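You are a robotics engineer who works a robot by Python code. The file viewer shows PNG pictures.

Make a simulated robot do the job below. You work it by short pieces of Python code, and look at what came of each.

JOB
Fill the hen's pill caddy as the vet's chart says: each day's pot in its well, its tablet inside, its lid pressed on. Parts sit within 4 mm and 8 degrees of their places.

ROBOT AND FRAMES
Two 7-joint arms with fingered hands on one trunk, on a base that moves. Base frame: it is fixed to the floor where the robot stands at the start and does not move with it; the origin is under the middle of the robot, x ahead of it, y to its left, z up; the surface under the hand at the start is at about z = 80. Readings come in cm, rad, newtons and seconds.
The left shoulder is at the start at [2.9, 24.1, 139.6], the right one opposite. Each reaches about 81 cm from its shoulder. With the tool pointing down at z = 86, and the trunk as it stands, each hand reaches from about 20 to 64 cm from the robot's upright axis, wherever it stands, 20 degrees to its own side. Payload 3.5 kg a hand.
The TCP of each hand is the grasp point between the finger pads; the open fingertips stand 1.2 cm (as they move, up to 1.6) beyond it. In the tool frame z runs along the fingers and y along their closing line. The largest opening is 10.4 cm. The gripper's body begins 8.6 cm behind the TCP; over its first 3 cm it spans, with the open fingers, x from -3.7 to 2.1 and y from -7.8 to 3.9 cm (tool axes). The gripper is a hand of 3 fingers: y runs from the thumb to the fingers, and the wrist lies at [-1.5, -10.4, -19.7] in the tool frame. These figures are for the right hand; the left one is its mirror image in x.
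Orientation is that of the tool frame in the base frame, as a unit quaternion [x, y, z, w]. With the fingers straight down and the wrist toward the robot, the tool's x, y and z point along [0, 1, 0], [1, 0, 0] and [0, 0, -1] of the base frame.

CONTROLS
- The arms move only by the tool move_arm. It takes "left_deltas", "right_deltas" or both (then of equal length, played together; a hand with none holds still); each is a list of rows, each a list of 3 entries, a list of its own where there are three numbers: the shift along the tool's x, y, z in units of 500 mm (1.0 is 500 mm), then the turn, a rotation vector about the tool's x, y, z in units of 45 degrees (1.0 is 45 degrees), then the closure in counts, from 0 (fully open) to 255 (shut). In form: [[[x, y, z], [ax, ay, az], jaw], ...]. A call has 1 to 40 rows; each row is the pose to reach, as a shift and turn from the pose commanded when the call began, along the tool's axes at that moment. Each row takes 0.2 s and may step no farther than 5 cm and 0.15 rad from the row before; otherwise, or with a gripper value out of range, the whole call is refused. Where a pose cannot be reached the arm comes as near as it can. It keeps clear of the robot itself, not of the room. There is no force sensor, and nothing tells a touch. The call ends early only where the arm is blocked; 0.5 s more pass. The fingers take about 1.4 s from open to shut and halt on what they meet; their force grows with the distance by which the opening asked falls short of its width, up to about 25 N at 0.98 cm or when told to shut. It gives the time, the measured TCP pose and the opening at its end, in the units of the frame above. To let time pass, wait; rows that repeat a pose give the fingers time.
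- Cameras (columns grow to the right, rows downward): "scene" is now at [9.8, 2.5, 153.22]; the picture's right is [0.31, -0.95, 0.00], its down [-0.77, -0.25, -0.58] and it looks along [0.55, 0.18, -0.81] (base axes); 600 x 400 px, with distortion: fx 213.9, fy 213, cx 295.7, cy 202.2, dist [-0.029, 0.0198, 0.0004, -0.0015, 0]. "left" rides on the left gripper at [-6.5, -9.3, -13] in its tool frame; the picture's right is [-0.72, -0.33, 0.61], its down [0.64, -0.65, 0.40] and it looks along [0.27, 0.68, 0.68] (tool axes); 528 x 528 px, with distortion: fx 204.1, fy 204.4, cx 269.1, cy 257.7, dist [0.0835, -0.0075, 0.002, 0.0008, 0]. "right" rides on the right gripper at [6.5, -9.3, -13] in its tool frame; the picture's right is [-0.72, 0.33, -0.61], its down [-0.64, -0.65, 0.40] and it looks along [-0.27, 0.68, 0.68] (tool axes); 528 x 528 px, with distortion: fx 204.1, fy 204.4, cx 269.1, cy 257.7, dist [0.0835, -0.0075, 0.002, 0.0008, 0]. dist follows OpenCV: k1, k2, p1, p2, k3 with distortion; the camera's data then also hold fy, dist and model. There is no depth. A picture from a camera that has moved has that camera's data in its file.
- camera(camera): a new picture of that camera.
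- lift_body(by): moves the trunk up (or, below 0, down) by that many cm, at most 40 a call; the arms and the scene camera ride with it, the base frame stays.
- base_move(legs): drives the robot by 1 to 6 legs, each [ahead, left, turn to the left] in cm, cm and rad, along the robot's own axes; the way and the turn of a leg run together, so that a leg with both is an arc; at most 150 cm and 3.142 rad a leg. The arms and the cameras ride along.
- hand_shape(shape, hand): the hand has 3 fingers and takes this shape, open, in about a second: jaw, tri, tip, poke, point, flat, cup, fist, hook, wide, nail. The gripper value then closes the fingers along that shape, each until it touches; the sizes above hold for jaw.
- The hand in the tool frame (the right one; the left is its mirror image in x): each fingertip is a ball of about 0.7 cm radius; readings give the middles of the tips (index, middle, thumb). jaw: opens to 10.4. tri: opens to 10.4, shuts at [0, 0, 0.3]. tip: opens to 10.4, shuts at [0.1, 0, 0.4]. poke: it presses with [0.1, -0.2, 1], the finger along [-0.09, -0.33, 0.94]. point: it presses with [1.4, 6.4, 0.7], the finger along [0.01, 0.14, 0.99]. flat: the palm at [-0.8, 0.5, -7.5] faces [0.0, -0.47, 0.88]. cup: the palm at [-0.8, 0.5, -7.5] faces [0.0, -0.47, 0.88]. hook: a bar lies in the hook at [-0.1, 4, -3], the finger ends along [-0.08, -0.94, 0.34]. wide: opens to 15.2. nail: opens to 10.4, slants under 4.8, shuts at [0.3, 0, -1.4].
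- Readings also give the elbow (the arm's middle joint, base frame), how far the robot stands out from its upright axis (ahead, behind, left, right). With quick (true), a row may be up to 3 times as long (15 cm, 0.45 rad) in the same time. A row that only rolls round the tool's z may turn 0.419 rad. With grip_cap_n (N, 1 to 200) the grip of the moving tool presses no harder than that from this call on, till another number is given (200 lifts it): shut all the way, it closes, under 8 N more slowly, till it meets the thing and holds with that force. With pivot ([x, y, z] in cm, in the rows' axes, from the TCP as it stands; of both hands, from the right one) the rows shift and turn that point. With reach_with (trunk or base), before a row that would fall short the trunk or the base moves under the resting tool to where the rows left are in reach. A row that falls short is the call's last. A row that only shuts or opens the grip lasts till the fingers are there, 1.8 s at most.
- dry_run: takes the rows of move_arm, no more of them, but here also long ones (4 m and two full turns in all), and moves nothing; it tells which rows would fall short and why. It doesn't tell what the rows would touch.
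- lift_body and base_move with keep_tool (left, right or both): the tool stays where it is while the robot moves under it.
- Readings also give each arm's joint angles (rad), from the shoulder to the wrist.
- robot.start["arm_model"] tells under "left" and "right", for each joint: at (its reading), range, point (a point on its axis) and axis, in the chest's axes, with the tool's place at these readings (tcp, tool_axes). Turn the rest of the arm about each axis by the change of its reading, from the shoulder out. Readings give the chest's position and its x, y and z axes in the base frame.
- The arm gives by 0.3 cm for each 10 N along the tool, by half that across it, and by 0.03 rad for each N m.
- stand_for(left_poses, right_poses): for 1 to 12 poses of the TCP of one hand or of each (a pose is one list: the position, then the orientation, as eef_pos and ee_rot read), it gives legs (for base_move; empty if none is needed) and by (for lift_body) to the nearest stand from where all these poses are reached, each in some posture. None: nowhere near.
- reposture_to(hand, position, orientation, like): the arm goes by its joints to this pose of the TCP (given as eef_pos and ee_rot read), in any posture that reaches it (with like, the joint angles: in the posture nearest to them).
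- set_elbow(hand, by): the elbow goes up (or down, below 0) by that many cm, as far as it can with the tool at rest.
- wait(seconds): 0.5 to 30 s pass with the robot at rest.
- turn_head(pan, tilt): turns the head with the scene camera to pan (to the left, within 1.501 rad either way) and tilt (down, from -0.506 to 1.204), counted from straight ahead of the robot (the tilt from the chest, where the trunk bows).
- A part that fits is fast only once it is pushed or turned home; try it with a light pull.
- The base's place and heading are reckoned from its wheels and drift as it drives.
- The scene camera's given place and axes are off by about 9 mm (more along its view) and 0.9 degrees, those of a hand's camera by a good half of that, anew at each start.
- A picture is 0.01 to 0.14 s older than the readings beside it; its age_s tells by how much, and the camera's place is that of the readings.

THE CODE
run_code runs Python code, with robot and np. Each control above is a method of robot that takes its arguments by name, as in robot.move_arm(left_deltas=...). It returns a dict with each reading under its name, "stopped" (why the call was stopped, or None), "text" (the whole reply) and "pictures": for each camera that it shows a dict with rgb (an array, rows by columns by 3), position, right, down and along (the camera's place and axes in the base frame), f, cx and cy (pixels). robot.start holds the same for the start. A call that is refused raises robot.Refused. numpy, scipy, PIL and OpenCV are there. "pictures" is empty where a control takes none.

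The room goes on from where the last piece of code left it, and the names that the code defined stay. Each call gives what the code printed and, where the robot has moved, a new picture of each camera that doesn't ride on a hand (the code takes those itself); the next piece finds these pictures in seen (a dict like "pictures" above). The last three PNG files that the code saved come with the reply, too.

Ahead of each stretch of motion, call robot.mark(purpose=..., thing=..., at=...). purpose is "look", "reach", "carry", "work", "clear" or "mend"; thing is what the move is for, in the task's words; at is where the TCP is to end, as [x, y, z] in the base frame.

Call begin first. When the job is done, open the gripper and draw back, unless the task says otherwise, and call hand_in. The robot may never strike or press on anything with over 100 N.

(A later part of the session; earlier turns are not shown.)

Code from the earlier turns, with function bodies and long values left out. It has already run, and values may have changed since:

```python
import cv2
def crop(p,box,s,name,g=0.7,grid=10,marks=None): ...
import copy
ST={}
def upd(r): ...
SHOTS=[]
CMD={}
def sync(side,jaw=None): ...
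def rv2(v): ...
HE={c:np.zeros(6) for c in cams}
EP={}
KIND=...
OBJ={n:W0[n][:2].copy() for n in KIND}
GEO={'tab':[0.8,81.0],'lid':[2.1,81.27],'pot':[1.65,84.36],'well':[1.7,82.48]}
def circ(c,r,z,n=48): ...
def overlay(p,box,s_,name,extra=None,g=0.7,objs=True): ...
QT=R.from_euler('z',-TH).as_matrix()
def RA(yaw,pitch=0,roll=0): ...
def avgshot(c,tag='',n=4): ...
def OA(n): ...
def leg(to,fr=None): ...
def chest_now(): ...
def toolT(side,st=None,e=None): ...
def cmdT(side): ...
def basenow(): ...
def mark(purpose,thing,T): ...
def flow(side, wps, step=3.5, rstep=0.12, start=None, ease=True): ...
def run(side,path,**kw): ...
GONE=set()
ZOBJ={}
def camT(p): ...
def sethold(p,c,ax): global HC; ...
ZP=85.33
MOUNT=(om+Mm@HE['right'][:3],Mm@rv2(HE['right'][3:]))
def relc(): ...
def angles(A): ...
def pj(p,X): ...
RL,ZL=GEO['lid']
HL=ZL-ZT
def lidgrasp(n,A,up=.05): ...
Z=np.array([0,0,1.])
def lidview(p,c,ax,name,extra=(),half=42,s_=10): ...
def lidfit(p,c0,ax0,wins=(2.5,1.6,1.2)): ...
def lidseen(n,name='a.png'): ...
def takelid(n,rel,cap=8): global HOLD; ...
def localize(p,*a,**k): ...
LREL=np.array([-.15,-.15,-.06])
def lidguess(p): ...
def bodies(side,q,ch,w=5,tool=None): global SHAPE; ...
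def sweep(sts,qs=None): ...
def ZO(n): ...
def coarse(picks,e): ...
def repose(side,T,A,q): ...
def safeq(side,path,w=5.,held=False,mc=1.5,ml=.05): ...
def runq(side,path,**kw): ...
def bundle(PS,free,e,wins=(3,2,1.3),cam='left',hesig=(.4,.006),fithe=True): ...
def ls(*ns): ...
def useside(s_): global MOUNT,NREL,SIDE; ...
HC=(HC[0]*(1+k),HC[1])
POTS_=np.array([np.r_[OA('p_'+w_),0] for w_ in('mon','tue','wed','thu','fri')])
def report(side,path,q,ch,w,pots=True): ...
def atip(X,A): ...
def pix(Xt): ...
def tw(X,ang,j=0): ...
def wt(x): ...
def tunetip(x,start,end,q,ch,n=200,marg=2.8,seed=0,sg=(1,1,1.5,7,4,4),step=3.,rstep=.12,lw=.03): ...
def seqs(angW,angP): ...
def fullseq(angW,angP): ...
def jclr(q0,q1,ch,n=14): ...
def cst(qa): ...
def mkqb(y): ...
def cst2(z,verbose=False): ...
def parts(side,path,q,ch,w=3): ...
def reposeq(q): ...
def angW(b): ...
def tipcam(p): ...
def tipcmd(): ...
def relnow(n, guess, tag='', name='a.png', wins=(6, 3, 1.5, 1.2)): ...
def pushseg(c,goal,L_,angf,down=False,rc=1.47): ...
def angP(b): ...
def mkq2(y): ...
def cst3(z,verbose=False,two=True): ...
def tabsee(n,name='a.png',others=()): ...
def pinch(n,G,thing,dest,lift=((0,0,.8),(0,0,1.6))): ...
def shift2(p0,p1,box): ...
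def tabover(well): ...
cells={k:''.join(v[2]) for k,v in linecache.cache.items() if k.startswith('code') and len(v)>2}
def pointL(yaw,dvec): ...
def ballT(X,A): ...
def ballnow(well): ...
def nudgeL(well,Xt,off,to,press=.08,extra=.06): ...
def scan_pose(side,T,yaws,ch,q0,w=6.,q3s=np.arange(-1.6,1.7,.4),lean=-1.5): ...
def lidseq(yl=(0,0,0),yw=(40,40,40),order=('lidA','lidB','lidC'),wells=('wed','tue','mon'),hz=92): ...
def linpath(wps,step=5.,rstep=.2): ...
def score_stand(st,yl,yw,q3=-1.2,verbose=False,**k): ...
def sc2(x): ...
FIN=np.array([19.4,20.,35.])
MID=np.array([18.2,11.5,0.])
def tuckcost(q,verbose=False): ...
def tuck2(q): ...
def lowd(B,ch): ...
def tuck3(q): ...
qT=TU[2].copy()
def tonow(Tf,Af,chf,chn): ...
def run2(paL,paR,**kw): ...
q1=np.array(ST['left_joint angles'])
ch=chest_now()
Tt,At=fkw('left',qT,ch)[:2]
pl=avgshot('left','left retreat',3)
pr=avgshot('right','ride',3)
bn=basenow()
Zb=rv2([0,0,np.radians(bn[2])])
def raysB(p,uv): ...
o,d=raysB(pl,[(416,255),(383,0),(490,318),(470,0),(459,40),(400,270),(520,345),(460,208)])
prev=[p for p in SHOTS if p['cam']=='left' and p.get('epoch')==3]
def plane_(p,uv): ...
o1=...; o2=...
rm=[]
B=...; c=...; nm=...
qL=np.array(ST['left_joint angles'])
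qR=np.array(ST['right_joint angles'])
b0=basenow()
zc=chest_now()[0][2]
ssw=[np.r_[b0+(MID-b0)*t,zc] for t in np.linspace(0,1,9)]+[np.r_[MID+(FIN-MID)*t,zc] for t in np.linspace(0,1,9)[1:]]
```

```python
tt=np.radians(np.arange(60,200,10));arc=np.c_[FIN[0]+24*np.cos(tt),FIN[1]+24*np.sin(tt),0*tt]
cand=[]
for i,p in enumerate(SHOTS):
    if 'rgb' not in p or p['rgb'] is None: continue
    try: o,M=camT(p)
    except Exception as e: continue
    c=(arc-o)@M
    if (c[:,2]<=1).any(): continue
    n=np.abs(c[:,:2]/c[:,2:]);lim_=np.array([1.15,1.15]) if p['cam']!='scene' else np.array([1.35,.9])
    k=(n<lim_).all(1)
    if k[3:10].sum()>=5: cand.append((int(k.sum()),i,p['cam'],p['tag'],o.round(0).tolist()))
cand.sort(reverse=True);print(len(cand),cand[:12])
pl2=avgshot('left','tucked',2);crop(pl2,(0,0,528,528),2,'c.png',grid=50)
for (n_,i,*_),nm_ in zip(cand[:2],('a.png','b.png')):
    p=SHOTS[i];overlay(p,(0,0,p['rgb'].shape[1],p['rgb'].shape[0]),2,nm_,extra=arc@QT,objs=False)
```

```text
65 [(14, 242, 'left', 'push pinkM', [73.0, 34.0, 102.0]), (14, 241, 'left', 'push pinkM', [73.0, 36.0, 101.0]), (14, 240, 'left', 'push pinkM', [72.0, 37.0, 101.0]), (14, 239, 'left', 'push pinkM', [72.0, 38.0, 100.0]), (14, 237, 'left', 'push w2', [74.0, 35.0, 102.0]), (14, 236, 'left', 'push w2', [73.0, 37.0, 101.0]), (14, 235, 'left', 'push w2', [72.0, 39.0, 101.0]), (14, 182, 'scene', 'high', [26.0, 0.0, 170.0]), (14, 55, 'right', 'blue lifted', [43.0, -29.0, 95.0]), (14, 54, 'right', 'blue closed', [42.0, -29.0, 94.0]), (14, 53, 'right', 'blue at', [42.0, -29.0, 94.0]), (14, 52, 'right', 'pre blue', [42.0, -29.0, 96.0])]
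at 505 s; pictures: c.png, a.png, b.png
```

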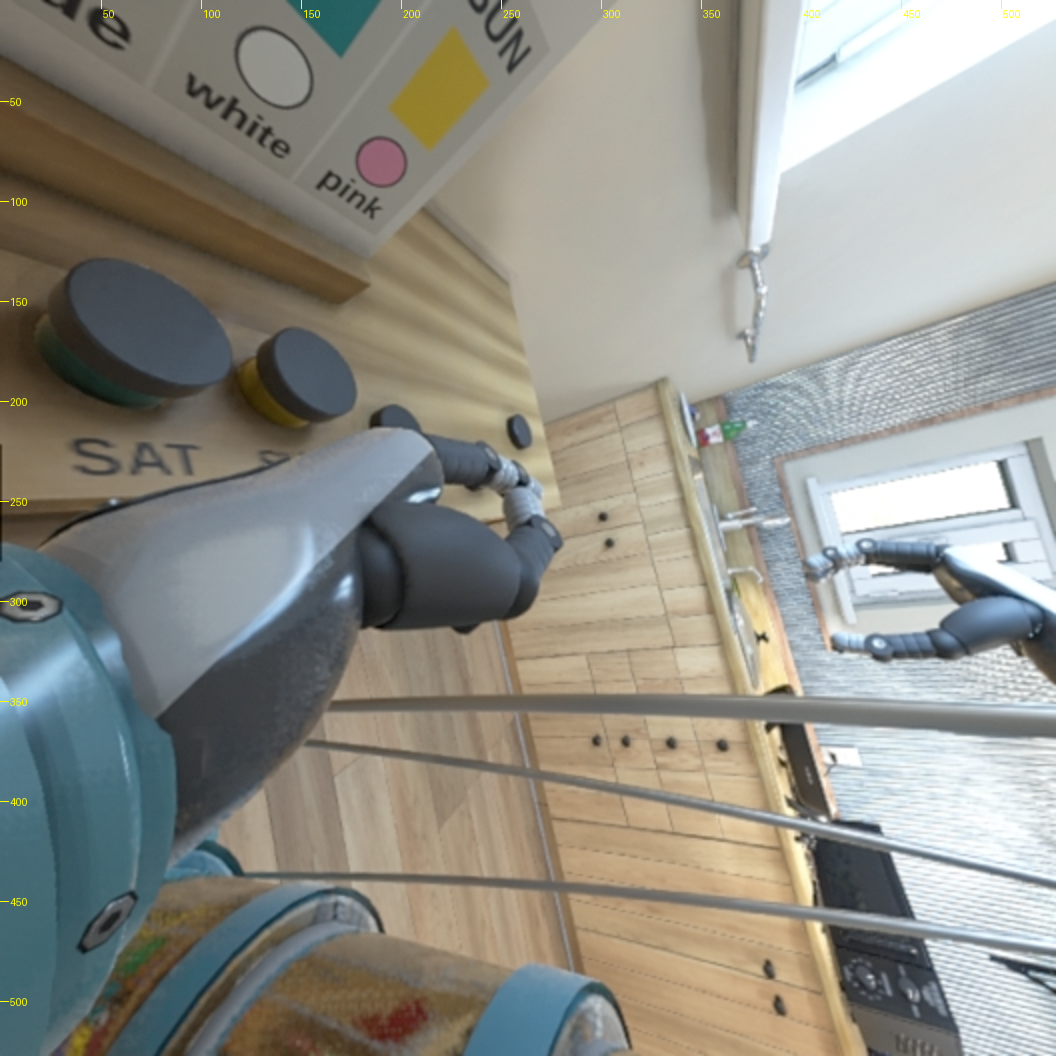

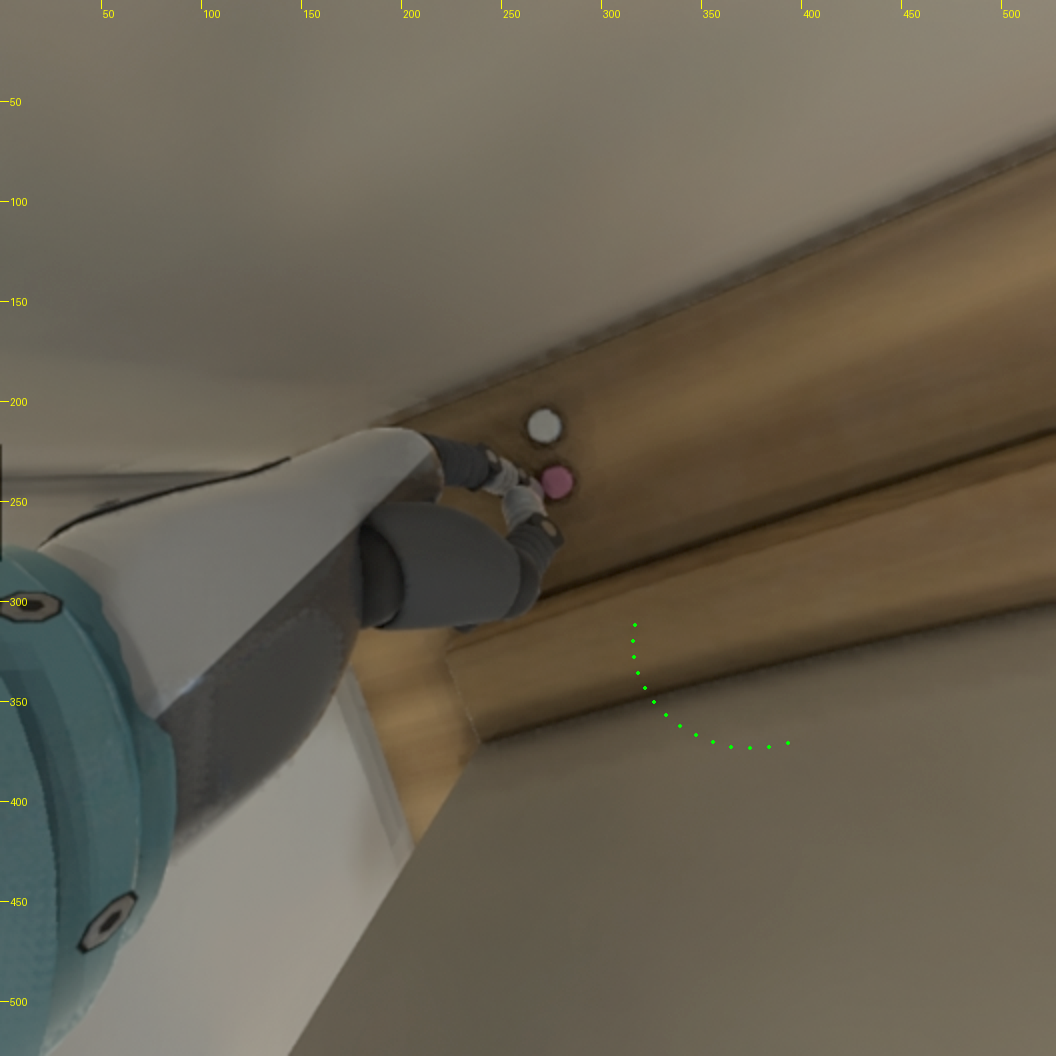

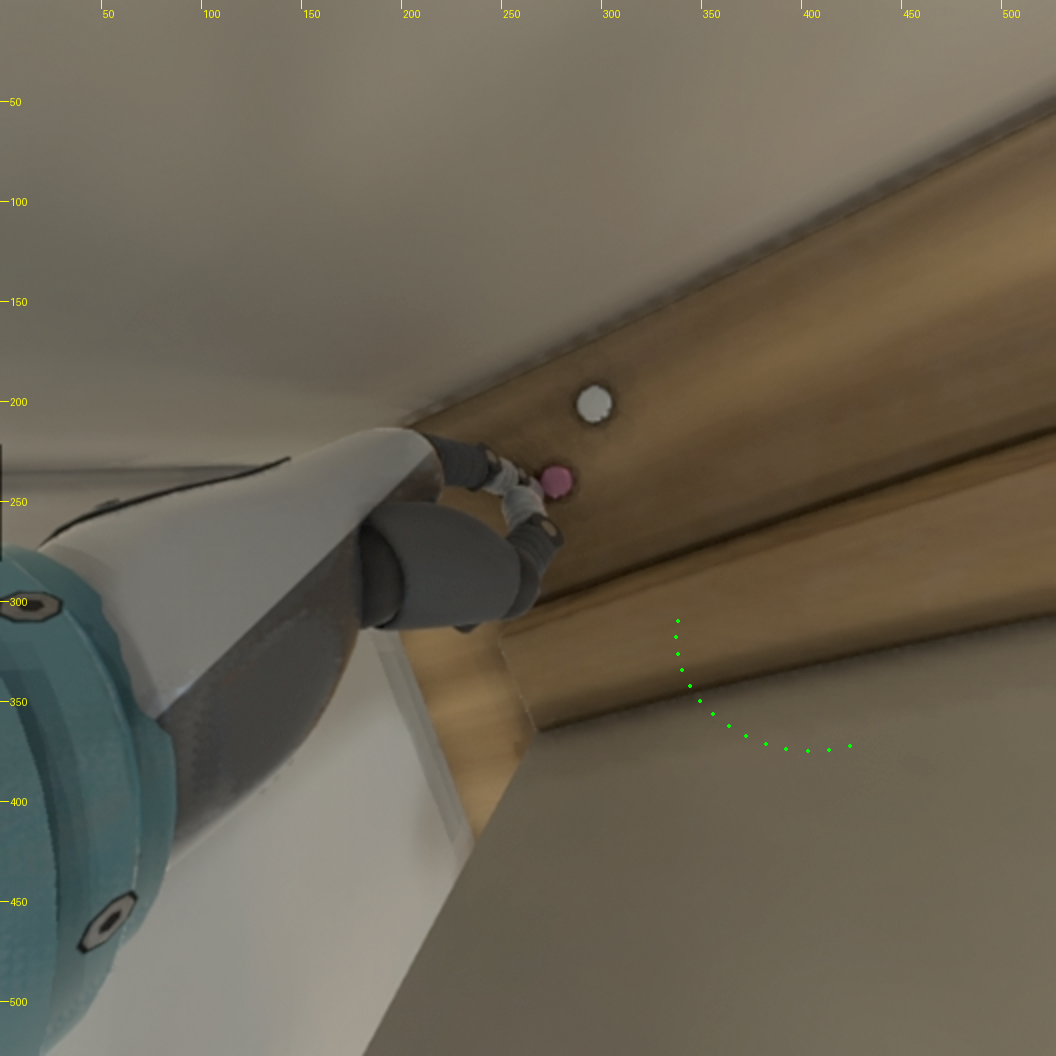

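```python
print([(c_[0],c_[1],c_[3]) for c_ in cand if c_[4][0]<56 and c_[4][1]>15 or c_[2]=='scene'])
overlay(SHOTS[182],(0,0,600,400),2,'a.png',extra=arc@QT,objs=False)
ii=[c_[1] for c_ in cand if c_[4][0]<56 and c_[4][1]>15]
if ii: overlay(SHOTS[ii[0]],(0,0,528,528),2,'b.png',extra=arc@QT,objs=False)
```

```text
[(14, 182, 'high'), (14, 0, 'start'), (11, 181, 'high'), (11, 166, 'lid slipped 2'), (11, 165, 'lid slipped'), (11, 132, 'sun lid'), (11, 127, 'sun freed'), (11, 120, 'lid on sun 2'), (11, 113, 'thu nudged'), (11, 111, 'tip'), (11, 107, 'point shape'), (11, 91, 'teal 2nd'), (11, 82, 'slot mouth'), (11, 73, 'nail'), (11, 69, 'nail'), (11, 67, 'pinkR rest'), (11, 58, 'survey'), (11, 43, 'y stood'), (11, 37, 'lying'), (11, 32, 'lost'), (11, 14, 's1'), (9, 179, 'lid thu'), (9, 173, 'lid thu'), (9, 164, 'lid thu'), (9, 160, 'lid fri'), (9, 158, 'lid fri'), (9, 156, 'lid fri'), (9, 153, 'lid fri'), (9, 151, 'lid over fri'), (9, 140, 'sat lid freed'), (9, 112, 'tip'), (9, 110, 'tip'), (9, 108, 'point shape'), (9, 99, 'sat placed'), (9, 97, 'over sat'), (9, 95, 'over sat'), (9, 93, 'teal again'), (9, 90, 'teal 2nd'), (9, 33, 'lost'), (9, 15, 's1'), (9, 5, 'b1'), (8, 1, 'start')]
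at 505 s; pictures: a.png, b.png
```

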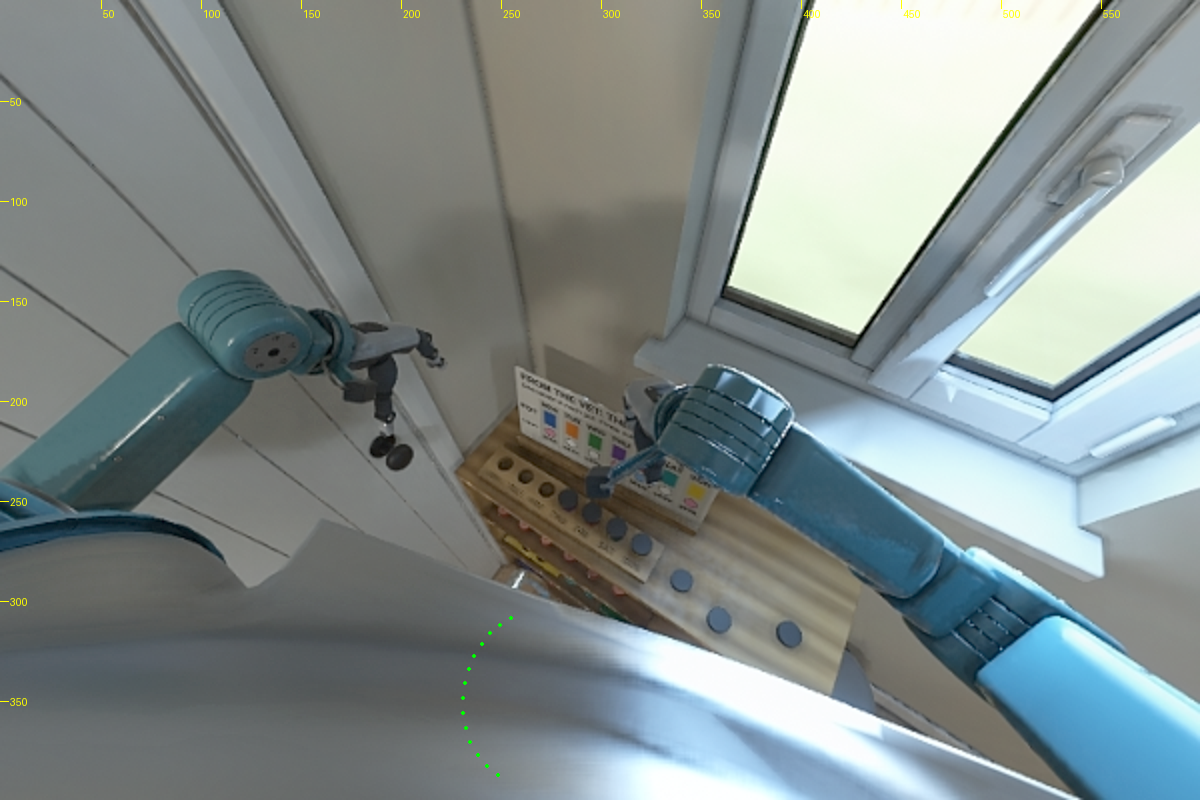

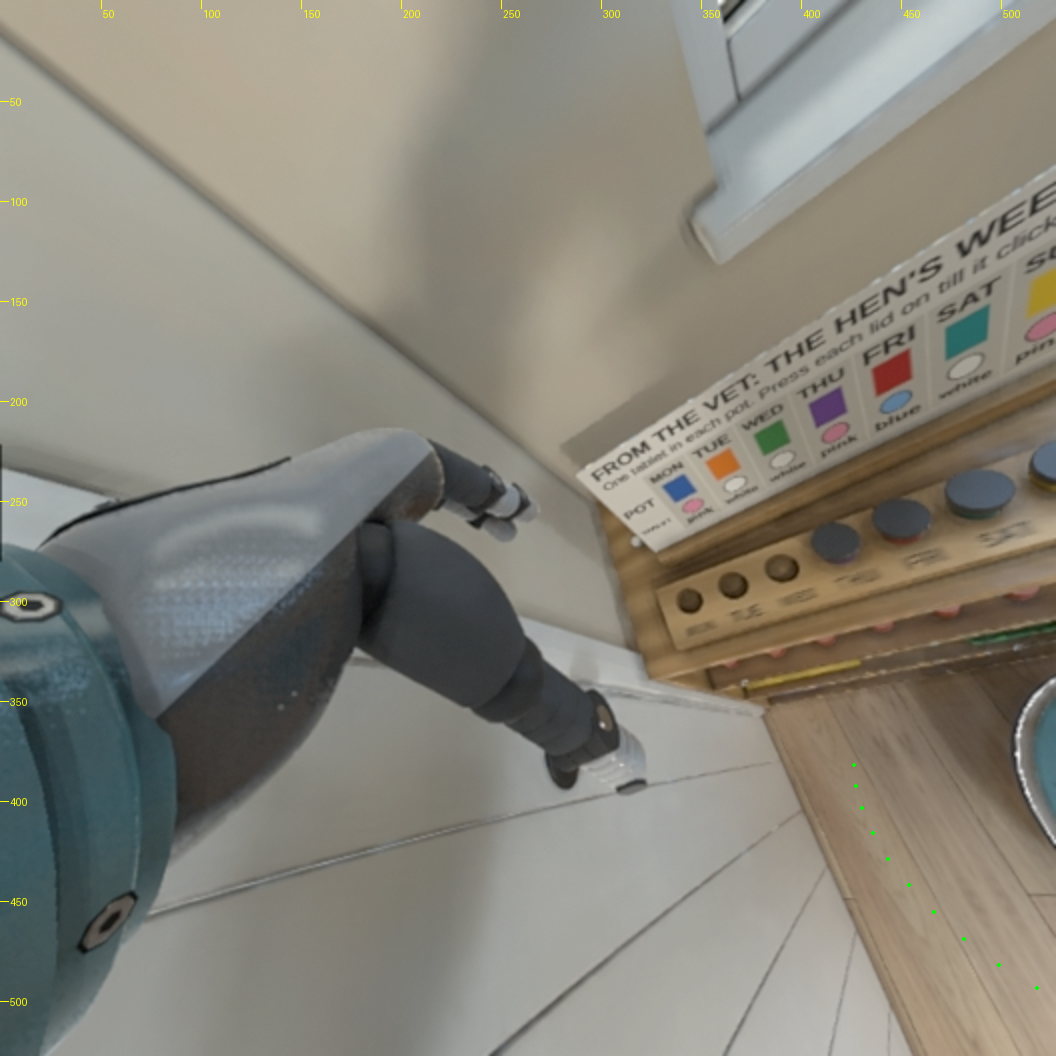

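```python
FIN=np.array([19.2,19.7,35.]);mark('reach','lid for the WED pot',np.r_[OA('lidA'),81])
r=upd(robot.base_move(legs=[leg(MID),leg(FIN,MID)]));EPOCH=4;EP[4]=EP[3].copy();sync('left');sync('right');print(r['text'][-400:] if r['stopped'] else '',basenow(),ST['time_s'],CMD['right'][2],CMD['left'][2])
useside('right')
pr=avgshot('right','stand R2',4);pl=avgshot('left','stand R2',4);ps=avgshot('scene','stand R2',3)
overlay(pr,(0,0,528,528),2,'a.png',g=.6);overlay(pl,(0,0,528,528),2,'b.png',g=.6);print(toolT('right')[0],angles(toolT('right')[1]))
```

```text
[19.62 19.6  33.3 ] 509.6 108 0
[ 51.93  28.81 107.2 ] [36.5   1.95 -1.43]
at 510 s; pictures: scene, a.png, b.png
```

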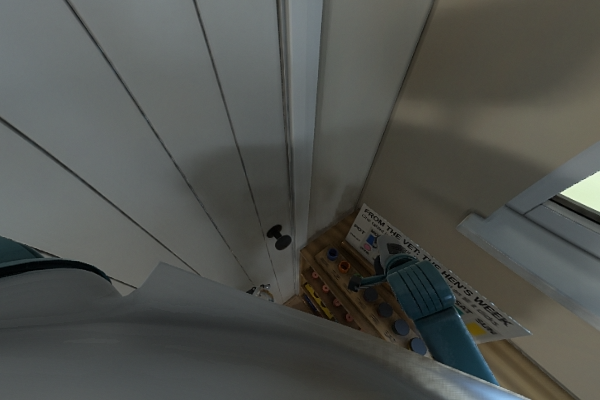

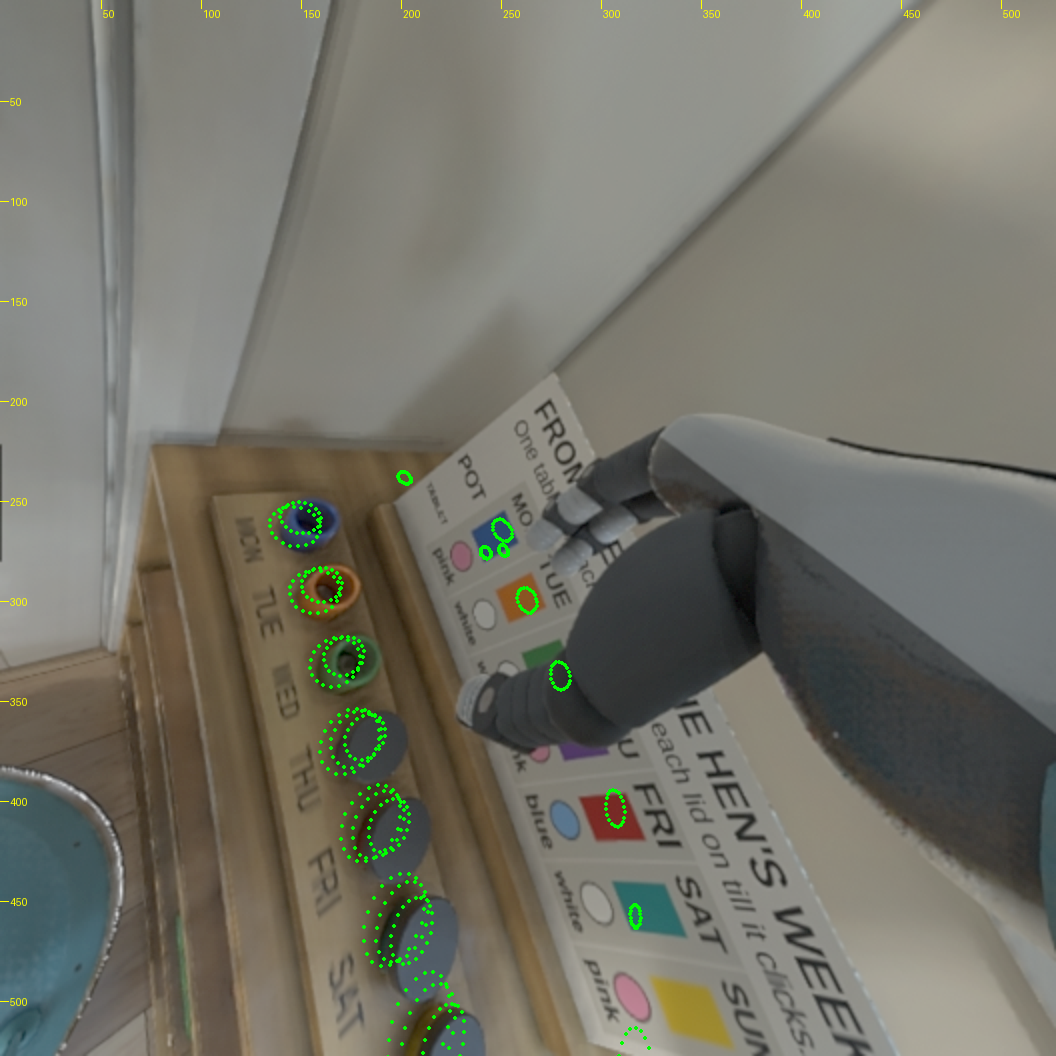

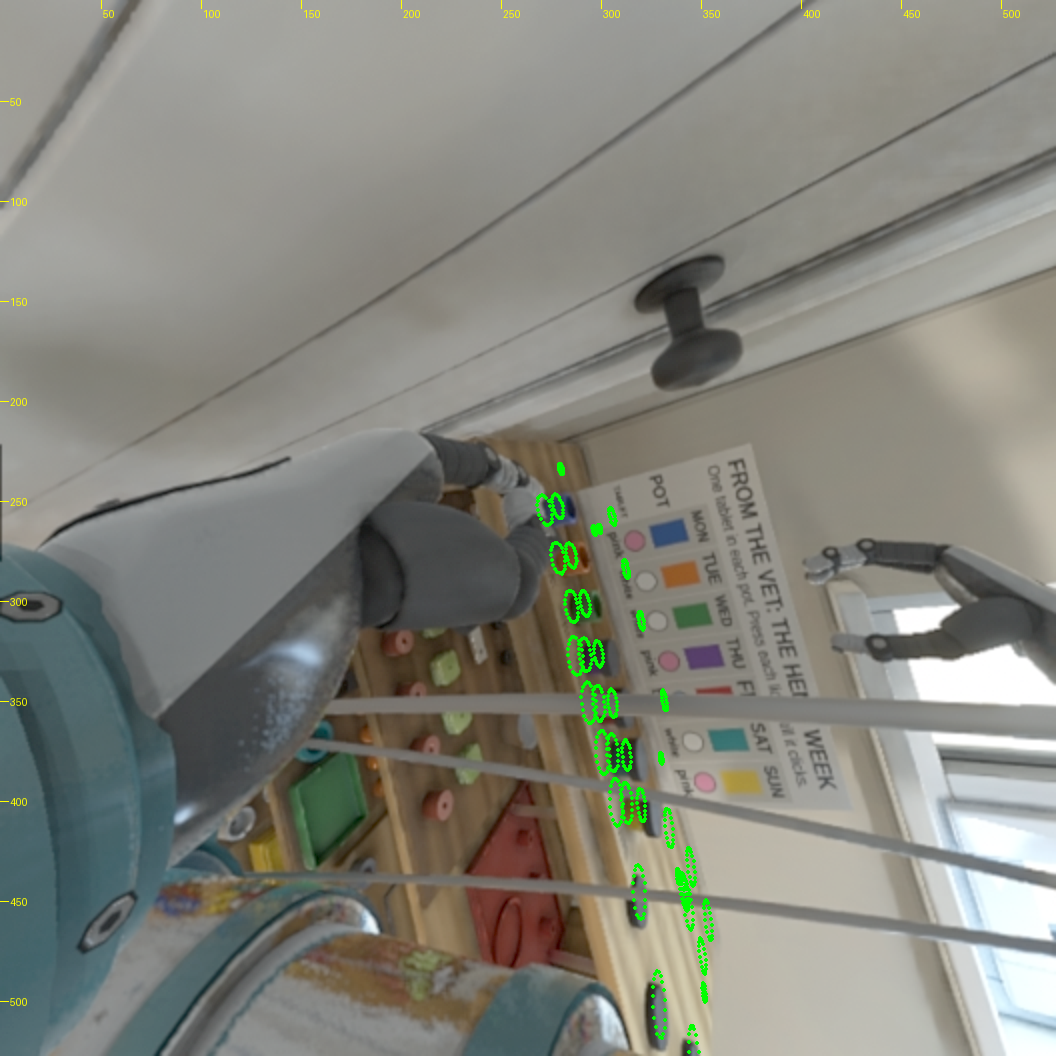

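```python
live=[n for n in OBJ if n not in GONE];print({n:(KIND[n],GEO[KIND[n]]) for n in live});ls('ZO','feats2','truecam')
def ovlive(p,box,s_,name,g=.55): overlay(p,box,s_,name,objs=False,g=g,extra=np.concatenate([circ(OBJ[n],*GEO[KIND[n]],n=24) for n in OBJ if n not in GONE]))
ovlive(pr,(120,235,260,528),4,'a.png');ovlive(pl,(255,235,365,528),4,'b.png')
for n in live: print(n,pj(pr,np.r_[OA(n),GEO[KIND[n]][1]])[0].round(1),pj(pl,np.r_[OA(n),GEO[KIND[n]][1]])[0].round(1))
```

```text
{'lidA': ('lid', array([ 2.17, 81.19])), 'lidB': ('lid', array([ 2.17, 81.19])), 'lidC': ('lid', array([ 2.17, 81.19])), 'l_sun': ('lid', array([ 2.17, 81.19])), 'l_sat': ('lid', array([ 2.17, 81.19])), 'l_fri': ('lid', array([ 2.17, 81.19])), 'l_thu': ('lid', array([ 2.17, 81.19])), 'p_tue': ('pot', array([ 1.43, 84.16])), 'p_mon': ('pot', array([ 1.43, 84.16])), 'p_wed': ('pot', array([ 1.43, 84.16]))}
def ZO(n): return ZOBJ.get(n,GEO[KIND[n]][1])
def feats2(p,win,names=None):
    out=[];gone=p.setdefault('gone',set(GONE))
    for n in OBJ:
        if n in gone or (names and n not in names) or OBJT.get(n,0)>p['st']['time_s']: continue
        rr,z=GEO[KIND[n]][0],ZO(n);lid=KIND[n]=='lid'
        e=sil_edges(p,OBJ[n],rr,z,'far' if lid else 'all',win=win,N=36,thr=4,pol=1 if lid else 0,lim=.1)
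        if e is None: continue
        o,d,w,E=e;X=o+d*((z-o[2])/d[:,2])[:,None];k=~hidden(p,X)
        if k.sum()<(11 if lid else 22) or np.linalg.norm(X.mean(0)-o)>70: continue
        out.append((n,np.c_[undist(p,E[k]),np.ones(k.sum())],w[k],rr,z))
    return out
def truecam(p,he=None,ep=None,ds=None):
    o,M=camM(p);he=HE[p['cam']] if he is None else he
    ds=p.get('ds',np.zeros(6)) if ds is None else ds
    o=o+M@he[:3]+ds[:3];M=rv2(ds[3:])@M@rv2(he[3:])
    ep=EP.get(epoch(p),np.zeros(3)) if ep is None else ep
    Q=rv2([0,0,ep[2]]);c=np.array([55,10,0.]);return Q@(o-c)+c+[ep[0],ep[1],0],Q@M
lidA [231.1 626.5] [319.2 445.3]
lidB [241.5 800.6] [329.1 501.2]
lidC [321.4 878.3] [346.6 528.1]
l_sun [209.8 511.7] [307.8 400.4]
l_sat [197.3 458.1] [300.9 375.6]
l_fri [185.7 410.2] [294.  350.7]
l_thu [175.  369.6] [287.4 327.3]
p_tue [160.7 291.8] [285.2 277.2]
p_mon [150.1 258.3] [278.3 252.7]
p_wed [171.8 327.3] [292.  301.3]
at 510 s; pictures: a.png, b.png
```

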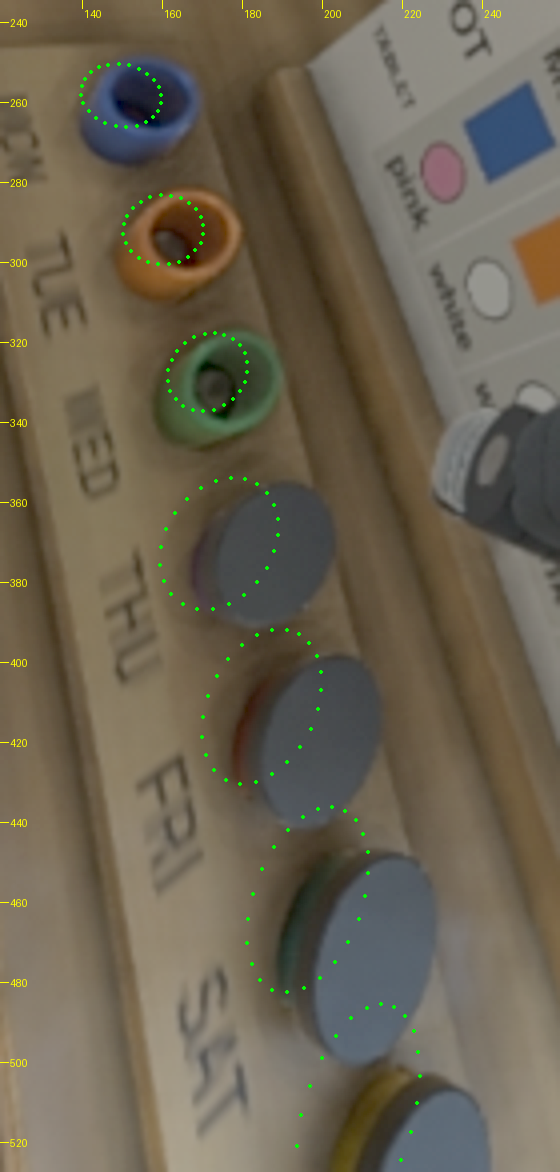

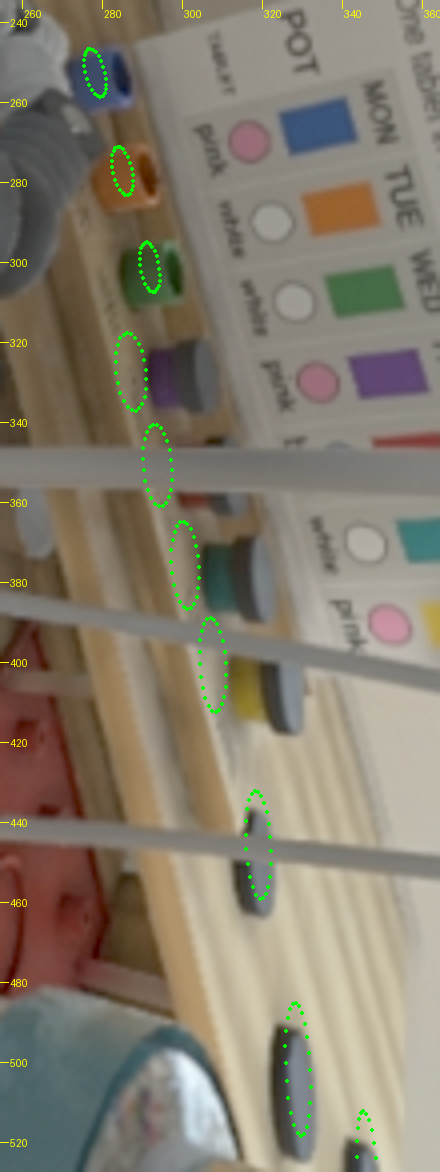

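```python
print(ZOBJ)
def ovlive(p,box,s_,name,g=.55): overlay(p,box,s_,name,objs=False,g=g,extra=np.concatenate([circ(OBJ[n],GEO[KIND[n]][0],ZO(n),n=24) for n in OBJ if n not in GONE]))
coarse([(pr,'p_mon',156.3,258),(pr,'p_tue',167.5,291.5),(pr,'p_wed',178.3,328),(pr,'l_thu',189.3,372.5),(pr,'l_fri',200,419.3),(pr,'l_sat',213.3,473),(pl,'lidA',319,449),(pl,'l_sun',326.5,406)],4)
he_sv=copy.deepcopy(HE)
bundle([pr,pl],[],4,cam='right',fithe=False);HE.update(he_sv)
ovlive(pr,(120,235,260,528),4,'a.png');ovlive(pl,(255,235,365,528),4,'b.png');print(basenow(),toolT('right')[0],angles(toolT('right')[1]))
```

```text
{'p_fri': 85.33, 'p_thu': 85.33, 'p_sun': 85.33, 'p_sat': 85.33, 'l_sun': 85.57, 'l_sat': 85.57, 'l_fri': 85.57, 'l_thu': 85.57, 'p_tue': 85.33, 'p_mon': 85.33, 'p_wed': 85.33}
[ 0.19 -0.1   0.54] [ 0.7  1.  -0.4  1.7 -0.6  1.7 -0.6 -0.8  0.1 -2.2 -0.3 -1.   0.7  1.4
  0.4  0.4]
HE [ 0.07 -0.02  0.67  0.55  0.19 -0.16] +- [0.   0.   0.   0.06 0.06 0.06] EP [ 0.25 -0.17  0.59] +- [0.11 0.08 0.14]
{}
('stand R2', array([ 0.01,  0.02, -0.09]), ['l_sat 0.28', 'l_fri 0.63', 'l_thu 0.29', 'p_tue 0.09', 'p_mon 0.18', 'p_wed 0.10'])
('stand R2', array([-0.01, -0.02, -0.05]), ['lidA 0.19', 'l_thu 0.38', 'p_tue 0.32', 'p_mon 0.23', 'p_wed 0.26'])
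[19.62 19.5  34.54] [ 51.72  29.41 107.2 ] [37.74  1.95 -1.43]
at 510 s; pictures: a.png, b.png
```

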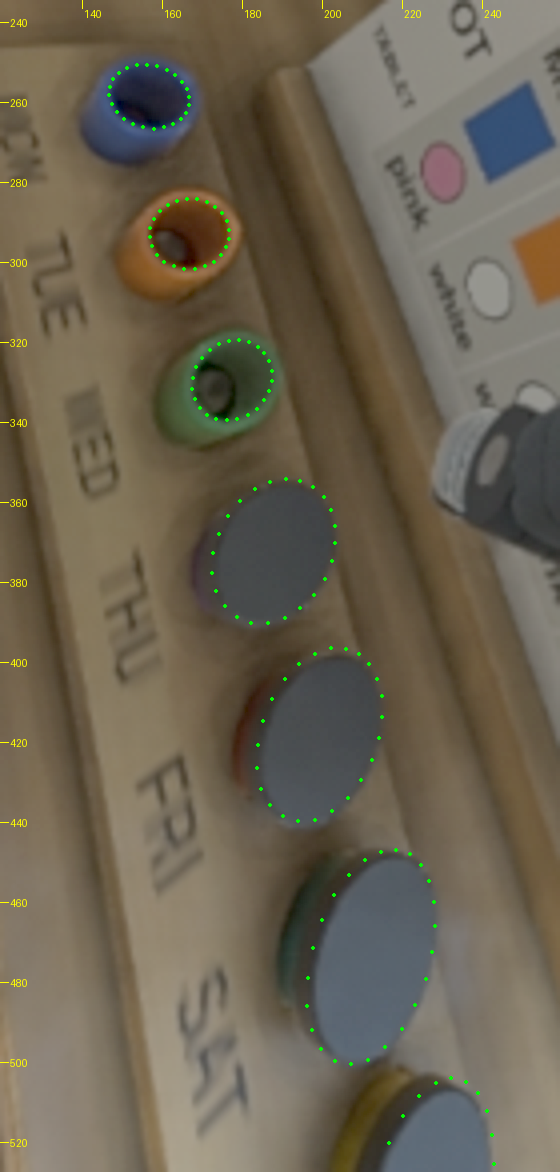

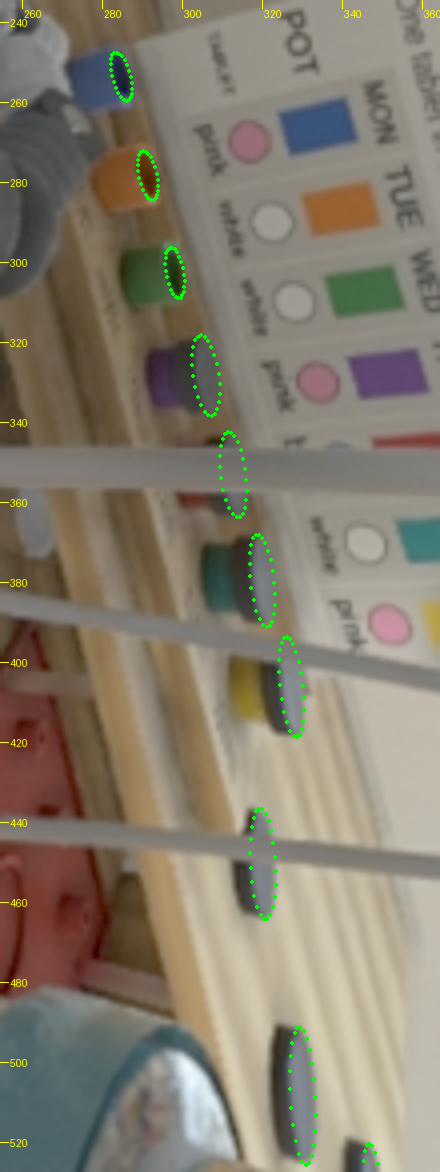

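```python
ks=[k for k,v in cells.items() if any(s_ in v for s_ in('takelid(','lidenter(','presspull(','setback(','letgo(','carrylid(')) and int(k[4:])>150]
for k in ks[-13:]:
    v=cells[k]
    print('#####',k);print('\n'.join(l for l in v.split('\n') if l and not l.startswith(('def ','    ')))[:900])
print(LREL,ZL,ZP,HL,RL)
```

```text
##### code151
T,A=setback('fri',1.12,(-.08,0));p=letgo('fri',T,A);pl=leftlid('fri',LIDS['fri'])
##### code152
p,c,rel=golid('lidE',45,'lid for the THU pot',[(55,5,90.3),(59,-9,88.3)])
assert np.abs(rel[:2]-LREL[:2]).max()<.5
pc=takelid('lidE',rel)
A2=RA(48,-1.4,-1.5);T,A=cmdT('right');T2=overlid('thu',A2,1.9)-np.array([.1,.25,-.2]);mark('carry','lid onto the THU pot',T2-[0,0,2.7])
path=flow('right',[(T+[-.2,0.1,1.5],A,255),((62.5,-14,85.8),A,255),((56.5,-2,89),A2,255),((54,12,89.6),A2,255),(T2+[0,-1.8,.6],A2,255),(T2,A2,255)],step=3.8);safe('right',path,w=3.7);run('right',path)
d,gap,c,p=lidover('thu');pl=leftlid('thu',c,box=(355,125,435,215))
##### code156
_loc=localize
p,c,rel=lidseen('lidE');LREL=np.array([-.15,-.15,-.06])
pc=takelid('lidE',rel)
T,A=cmdT('right');mark('carry','lid onto the THU pot',np.r_[OA('p_thu'),85.8])
run('right',[(T+[0,0,.7],A,255),(T+[-.3,.1,2.0],A,255)]);print(ST['right_fingertips'])
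p=avgshot('right','lidE lifted',3);localize(p,verbose=False);c0,ax0=heldin(p);lidview(p,c0,ax0,'a.png')
##### code158
mark('work','press the lid onto the THU pot',cmdT('right')[0]+[0,.2,-2.5])
p,c=lidenter('thu',np.array([-.04,.19]),1.66,deep=.33)
##### code159
p,S0=presspull('thu',-.22,shift=(.1,.02),lift=1.28)
##### code161
T,A=cmdT('right');T=T+[-.08,0,-.85]
run('right',[(T+[.04,0,.4],A,255),(T,A,255)])
p=letgo('thu',T,A,up=(.3,-2.5,6));pl=leftlid('thu',LIDS['thu'],box=(355,110,500,215))
[-0.15 -0.15 -0.06] 81.18524906025887 85.33 1.0302088667093017 2.170956744411258
at 510 s; pictures: none, as the robot has not moved
```

```python
def golid(n,yaw,thing,via,e_=(0,.1,-.1),go=True):
    A=RA(yaw,-1.4,-1.5);G=lidgrasp(n,A);e_=np.array(e_)
    path=flow('right',[(v,A if y is None else RA(y,-1.4,-1.5),108) for v,y in via]+[(G+[-.3,.6,4.6]-e_,A,108),(G+[0,0,1.7]-e_,A,108)],step=4.4)
    safeq('right',path,w=6,mc=2);report('right',path,np.array(ST['right_joint angles']),chest_now(),6)
    if not go: return
    mark('reach',thing,G);runq('right',path);return lidseen(n)
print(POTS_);ls('check')
golid('lidA',5,'lid for the WED pot',[((52.5,10,94.5),15)],go=False)
p,c,rel=golid('lidA',5,'lid for the WED pot',[((52.5,10,94.5),15)])
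```

```text
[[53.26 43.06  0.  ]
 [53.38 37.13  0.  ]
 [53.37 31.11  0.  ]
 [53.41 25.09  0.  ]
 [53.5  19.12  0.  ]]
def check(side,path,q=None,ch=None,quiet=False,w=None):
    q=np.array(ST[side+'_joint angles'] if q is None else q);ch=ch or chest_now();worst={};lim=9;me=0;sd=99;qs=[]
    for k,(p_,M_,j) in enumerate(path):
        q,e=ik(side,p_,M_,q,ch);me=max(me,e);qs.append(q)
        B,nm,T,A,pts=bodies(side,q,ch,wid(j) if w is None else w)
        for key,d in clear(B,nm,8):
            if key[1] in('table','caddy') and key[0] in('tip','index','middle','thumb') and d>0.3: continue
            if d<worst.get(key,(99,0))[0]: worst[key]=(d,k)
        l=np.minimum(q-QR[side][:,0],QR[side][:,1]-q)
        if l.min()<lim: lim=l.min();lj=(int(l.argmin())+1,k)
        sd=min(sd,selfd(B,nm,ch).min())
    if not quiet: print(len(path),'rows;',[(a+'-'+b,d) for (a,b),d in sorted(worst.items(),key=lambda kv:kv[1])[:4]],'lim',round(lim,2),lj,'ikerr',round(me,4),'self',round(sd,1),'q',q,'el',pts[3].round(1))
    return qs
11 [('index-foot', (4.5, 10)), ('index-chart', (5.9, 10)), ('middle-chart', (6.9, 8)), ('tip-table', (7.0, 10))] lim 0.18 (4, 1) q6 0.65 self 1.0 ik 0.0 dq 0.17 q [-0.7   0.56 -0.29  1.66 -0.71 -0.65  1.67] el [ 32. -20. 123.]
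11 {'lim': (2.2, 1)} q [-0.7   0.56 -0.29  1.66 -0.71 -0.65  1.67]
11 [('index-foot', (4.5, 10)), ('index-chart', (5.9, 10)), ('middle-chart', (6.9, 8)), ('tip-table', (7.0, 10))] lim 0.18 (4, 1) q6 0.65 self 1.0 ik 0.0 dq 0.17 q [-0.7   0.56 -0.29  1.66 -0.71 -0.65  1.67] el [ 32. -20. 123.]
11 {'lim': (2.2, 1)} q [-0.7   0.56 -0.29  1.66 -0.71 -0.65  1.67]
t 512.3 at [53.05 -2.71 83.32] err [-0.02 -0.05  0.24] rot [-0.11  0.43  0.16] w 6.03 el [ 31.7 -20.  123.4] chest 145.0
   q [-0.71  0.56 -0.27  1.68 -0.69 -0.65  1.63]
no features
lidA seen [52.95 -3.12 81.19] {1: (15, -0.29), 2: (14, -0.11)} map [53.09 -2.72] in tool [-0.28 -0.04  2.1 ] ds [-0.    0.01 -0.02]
at 512 s; pictures: scene, a.png
```

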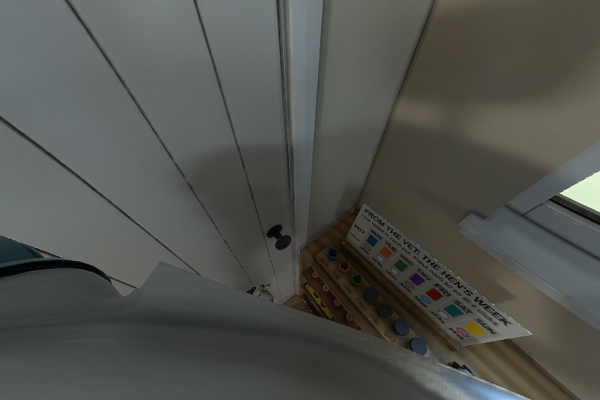

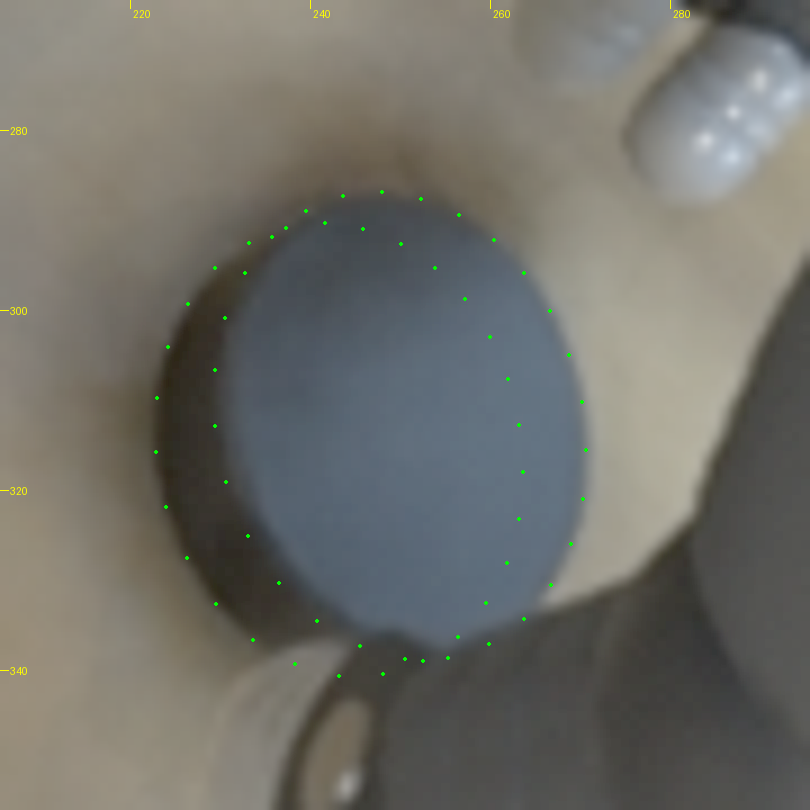

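```python
pc=takelid('lidA',rel);print(ST['right_gripper_width'],toolT('right')[0],cmdT('right')[0])
g_=lidguess(pc);print('guess',g_)
pl=avgshot('left','lidA closed',4);crop(pl,(290,410,360,490),10,'a.png',g=.6)
```

```text
t 514.1 at [53.19 -2.75 81.32] err [-0.06  0.09  0.4 ] rot [-0.27  0.75  0.09] w 5.09 el [ 31.6 -18.9 122.4] chest 145.01
[[0.62, 3.03, 0.33], [-1.13, 2.68, 0.44], [-0.02, -3.85, 0.3]]
closed [52.98 -3.32 81.19] {1: (5, 0.13), 2: (10, 0.01)} in tool [-0.64 -0.4  -0.06] ds [-0.01  0.04 -0.02]
5.09 [53.19 -2.75 81.32] [53.25 -2.84 80.92]
guess [52.87 -2.84 81.03]
at 515 s; pictures: scene, b.png, a.png
```

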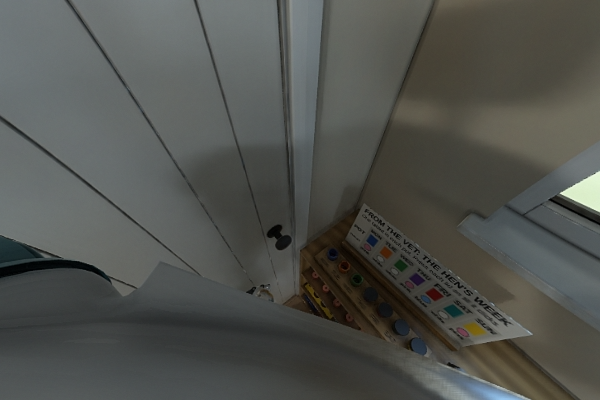

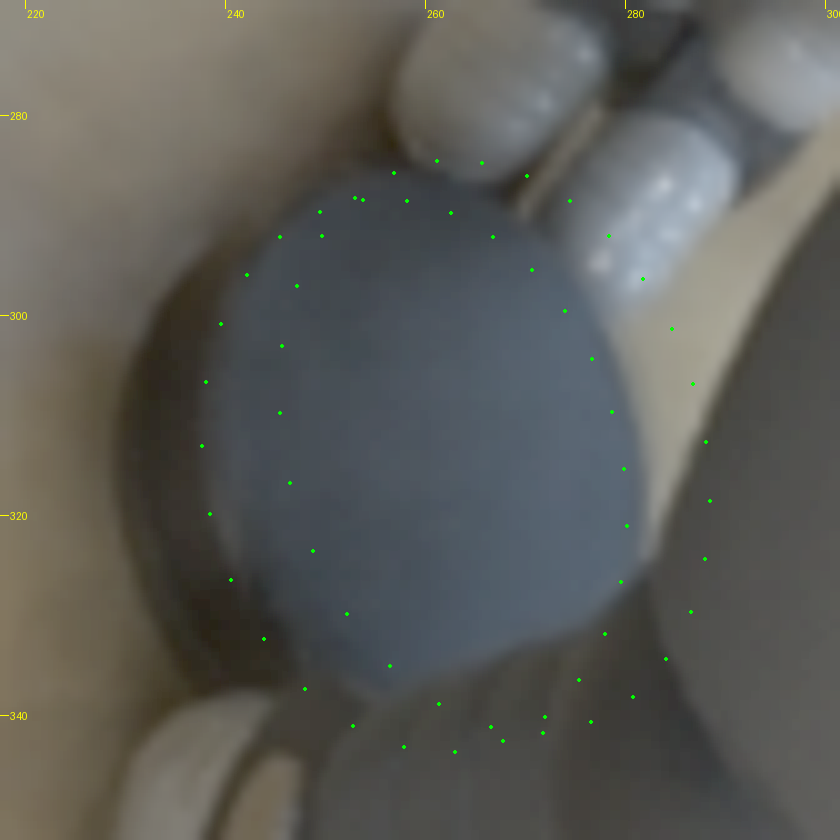

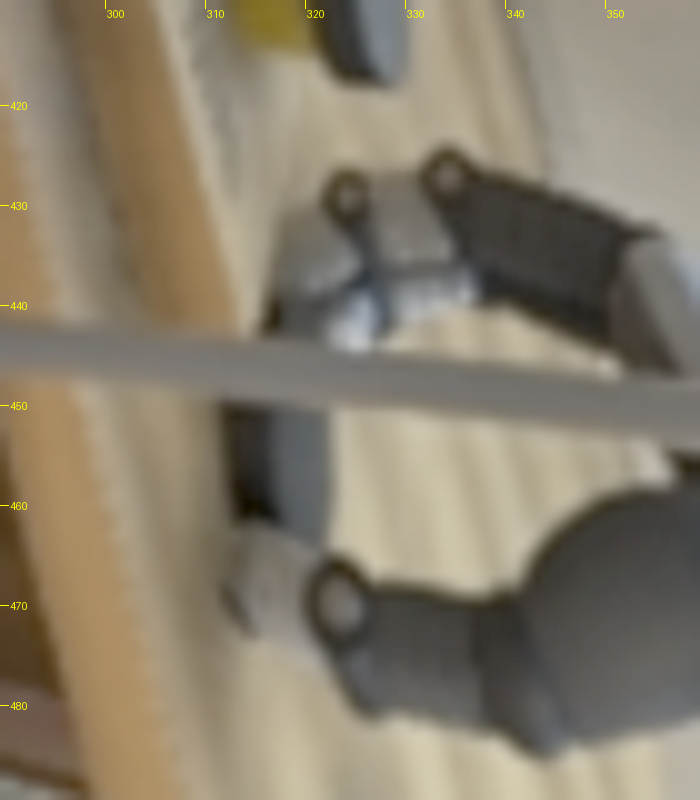

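```python
T,A=cmdT('right')
run('right',[(T+[0,0,.2],A,255),(T+[0,0,.22],A,255),(T+[0,0,.22],A,255)],grip_cap_n=8);print(ST['right_fingertips'])
p=avgshot('right','lidA closed 2',4);localize(p,skip=['lidA'],near=OA('lidA'),verbose=False);g_=lidguess(p);g_[2]=ZL
c,ax,info=lidfit(p,g_,Z,wins=(4,2,1.2));sethold(p,c,ax);HOLD=(relc(),MOUNT[1]@HC[1]);print('closed',c,info,'in tool',HOLD[0],'ds',p['ds'][:3]);lidview(p,c,ax,'b.png')
```

```text
t 515.8 at [53.27 -2.8  81.17] err [0.02 0.03 0.03] rot [-0.04  0.18  0.17] w 3.21 el [ 31.2 -18.8 122.2] chest 145.0
[[0.66, 1.57, 0.42], [-1.05, 1.62, 0.35], [-0.04, -3.6, 0.27]]
closed [52.33 -2.94 81.19] {1: (12, -0.08), 2: (13, -0.03)} in tool [-0.13 -1.04  0.02] ds [ 0.02  0.08 -0.05]
at 516 s; pictures: scene, b.png
```

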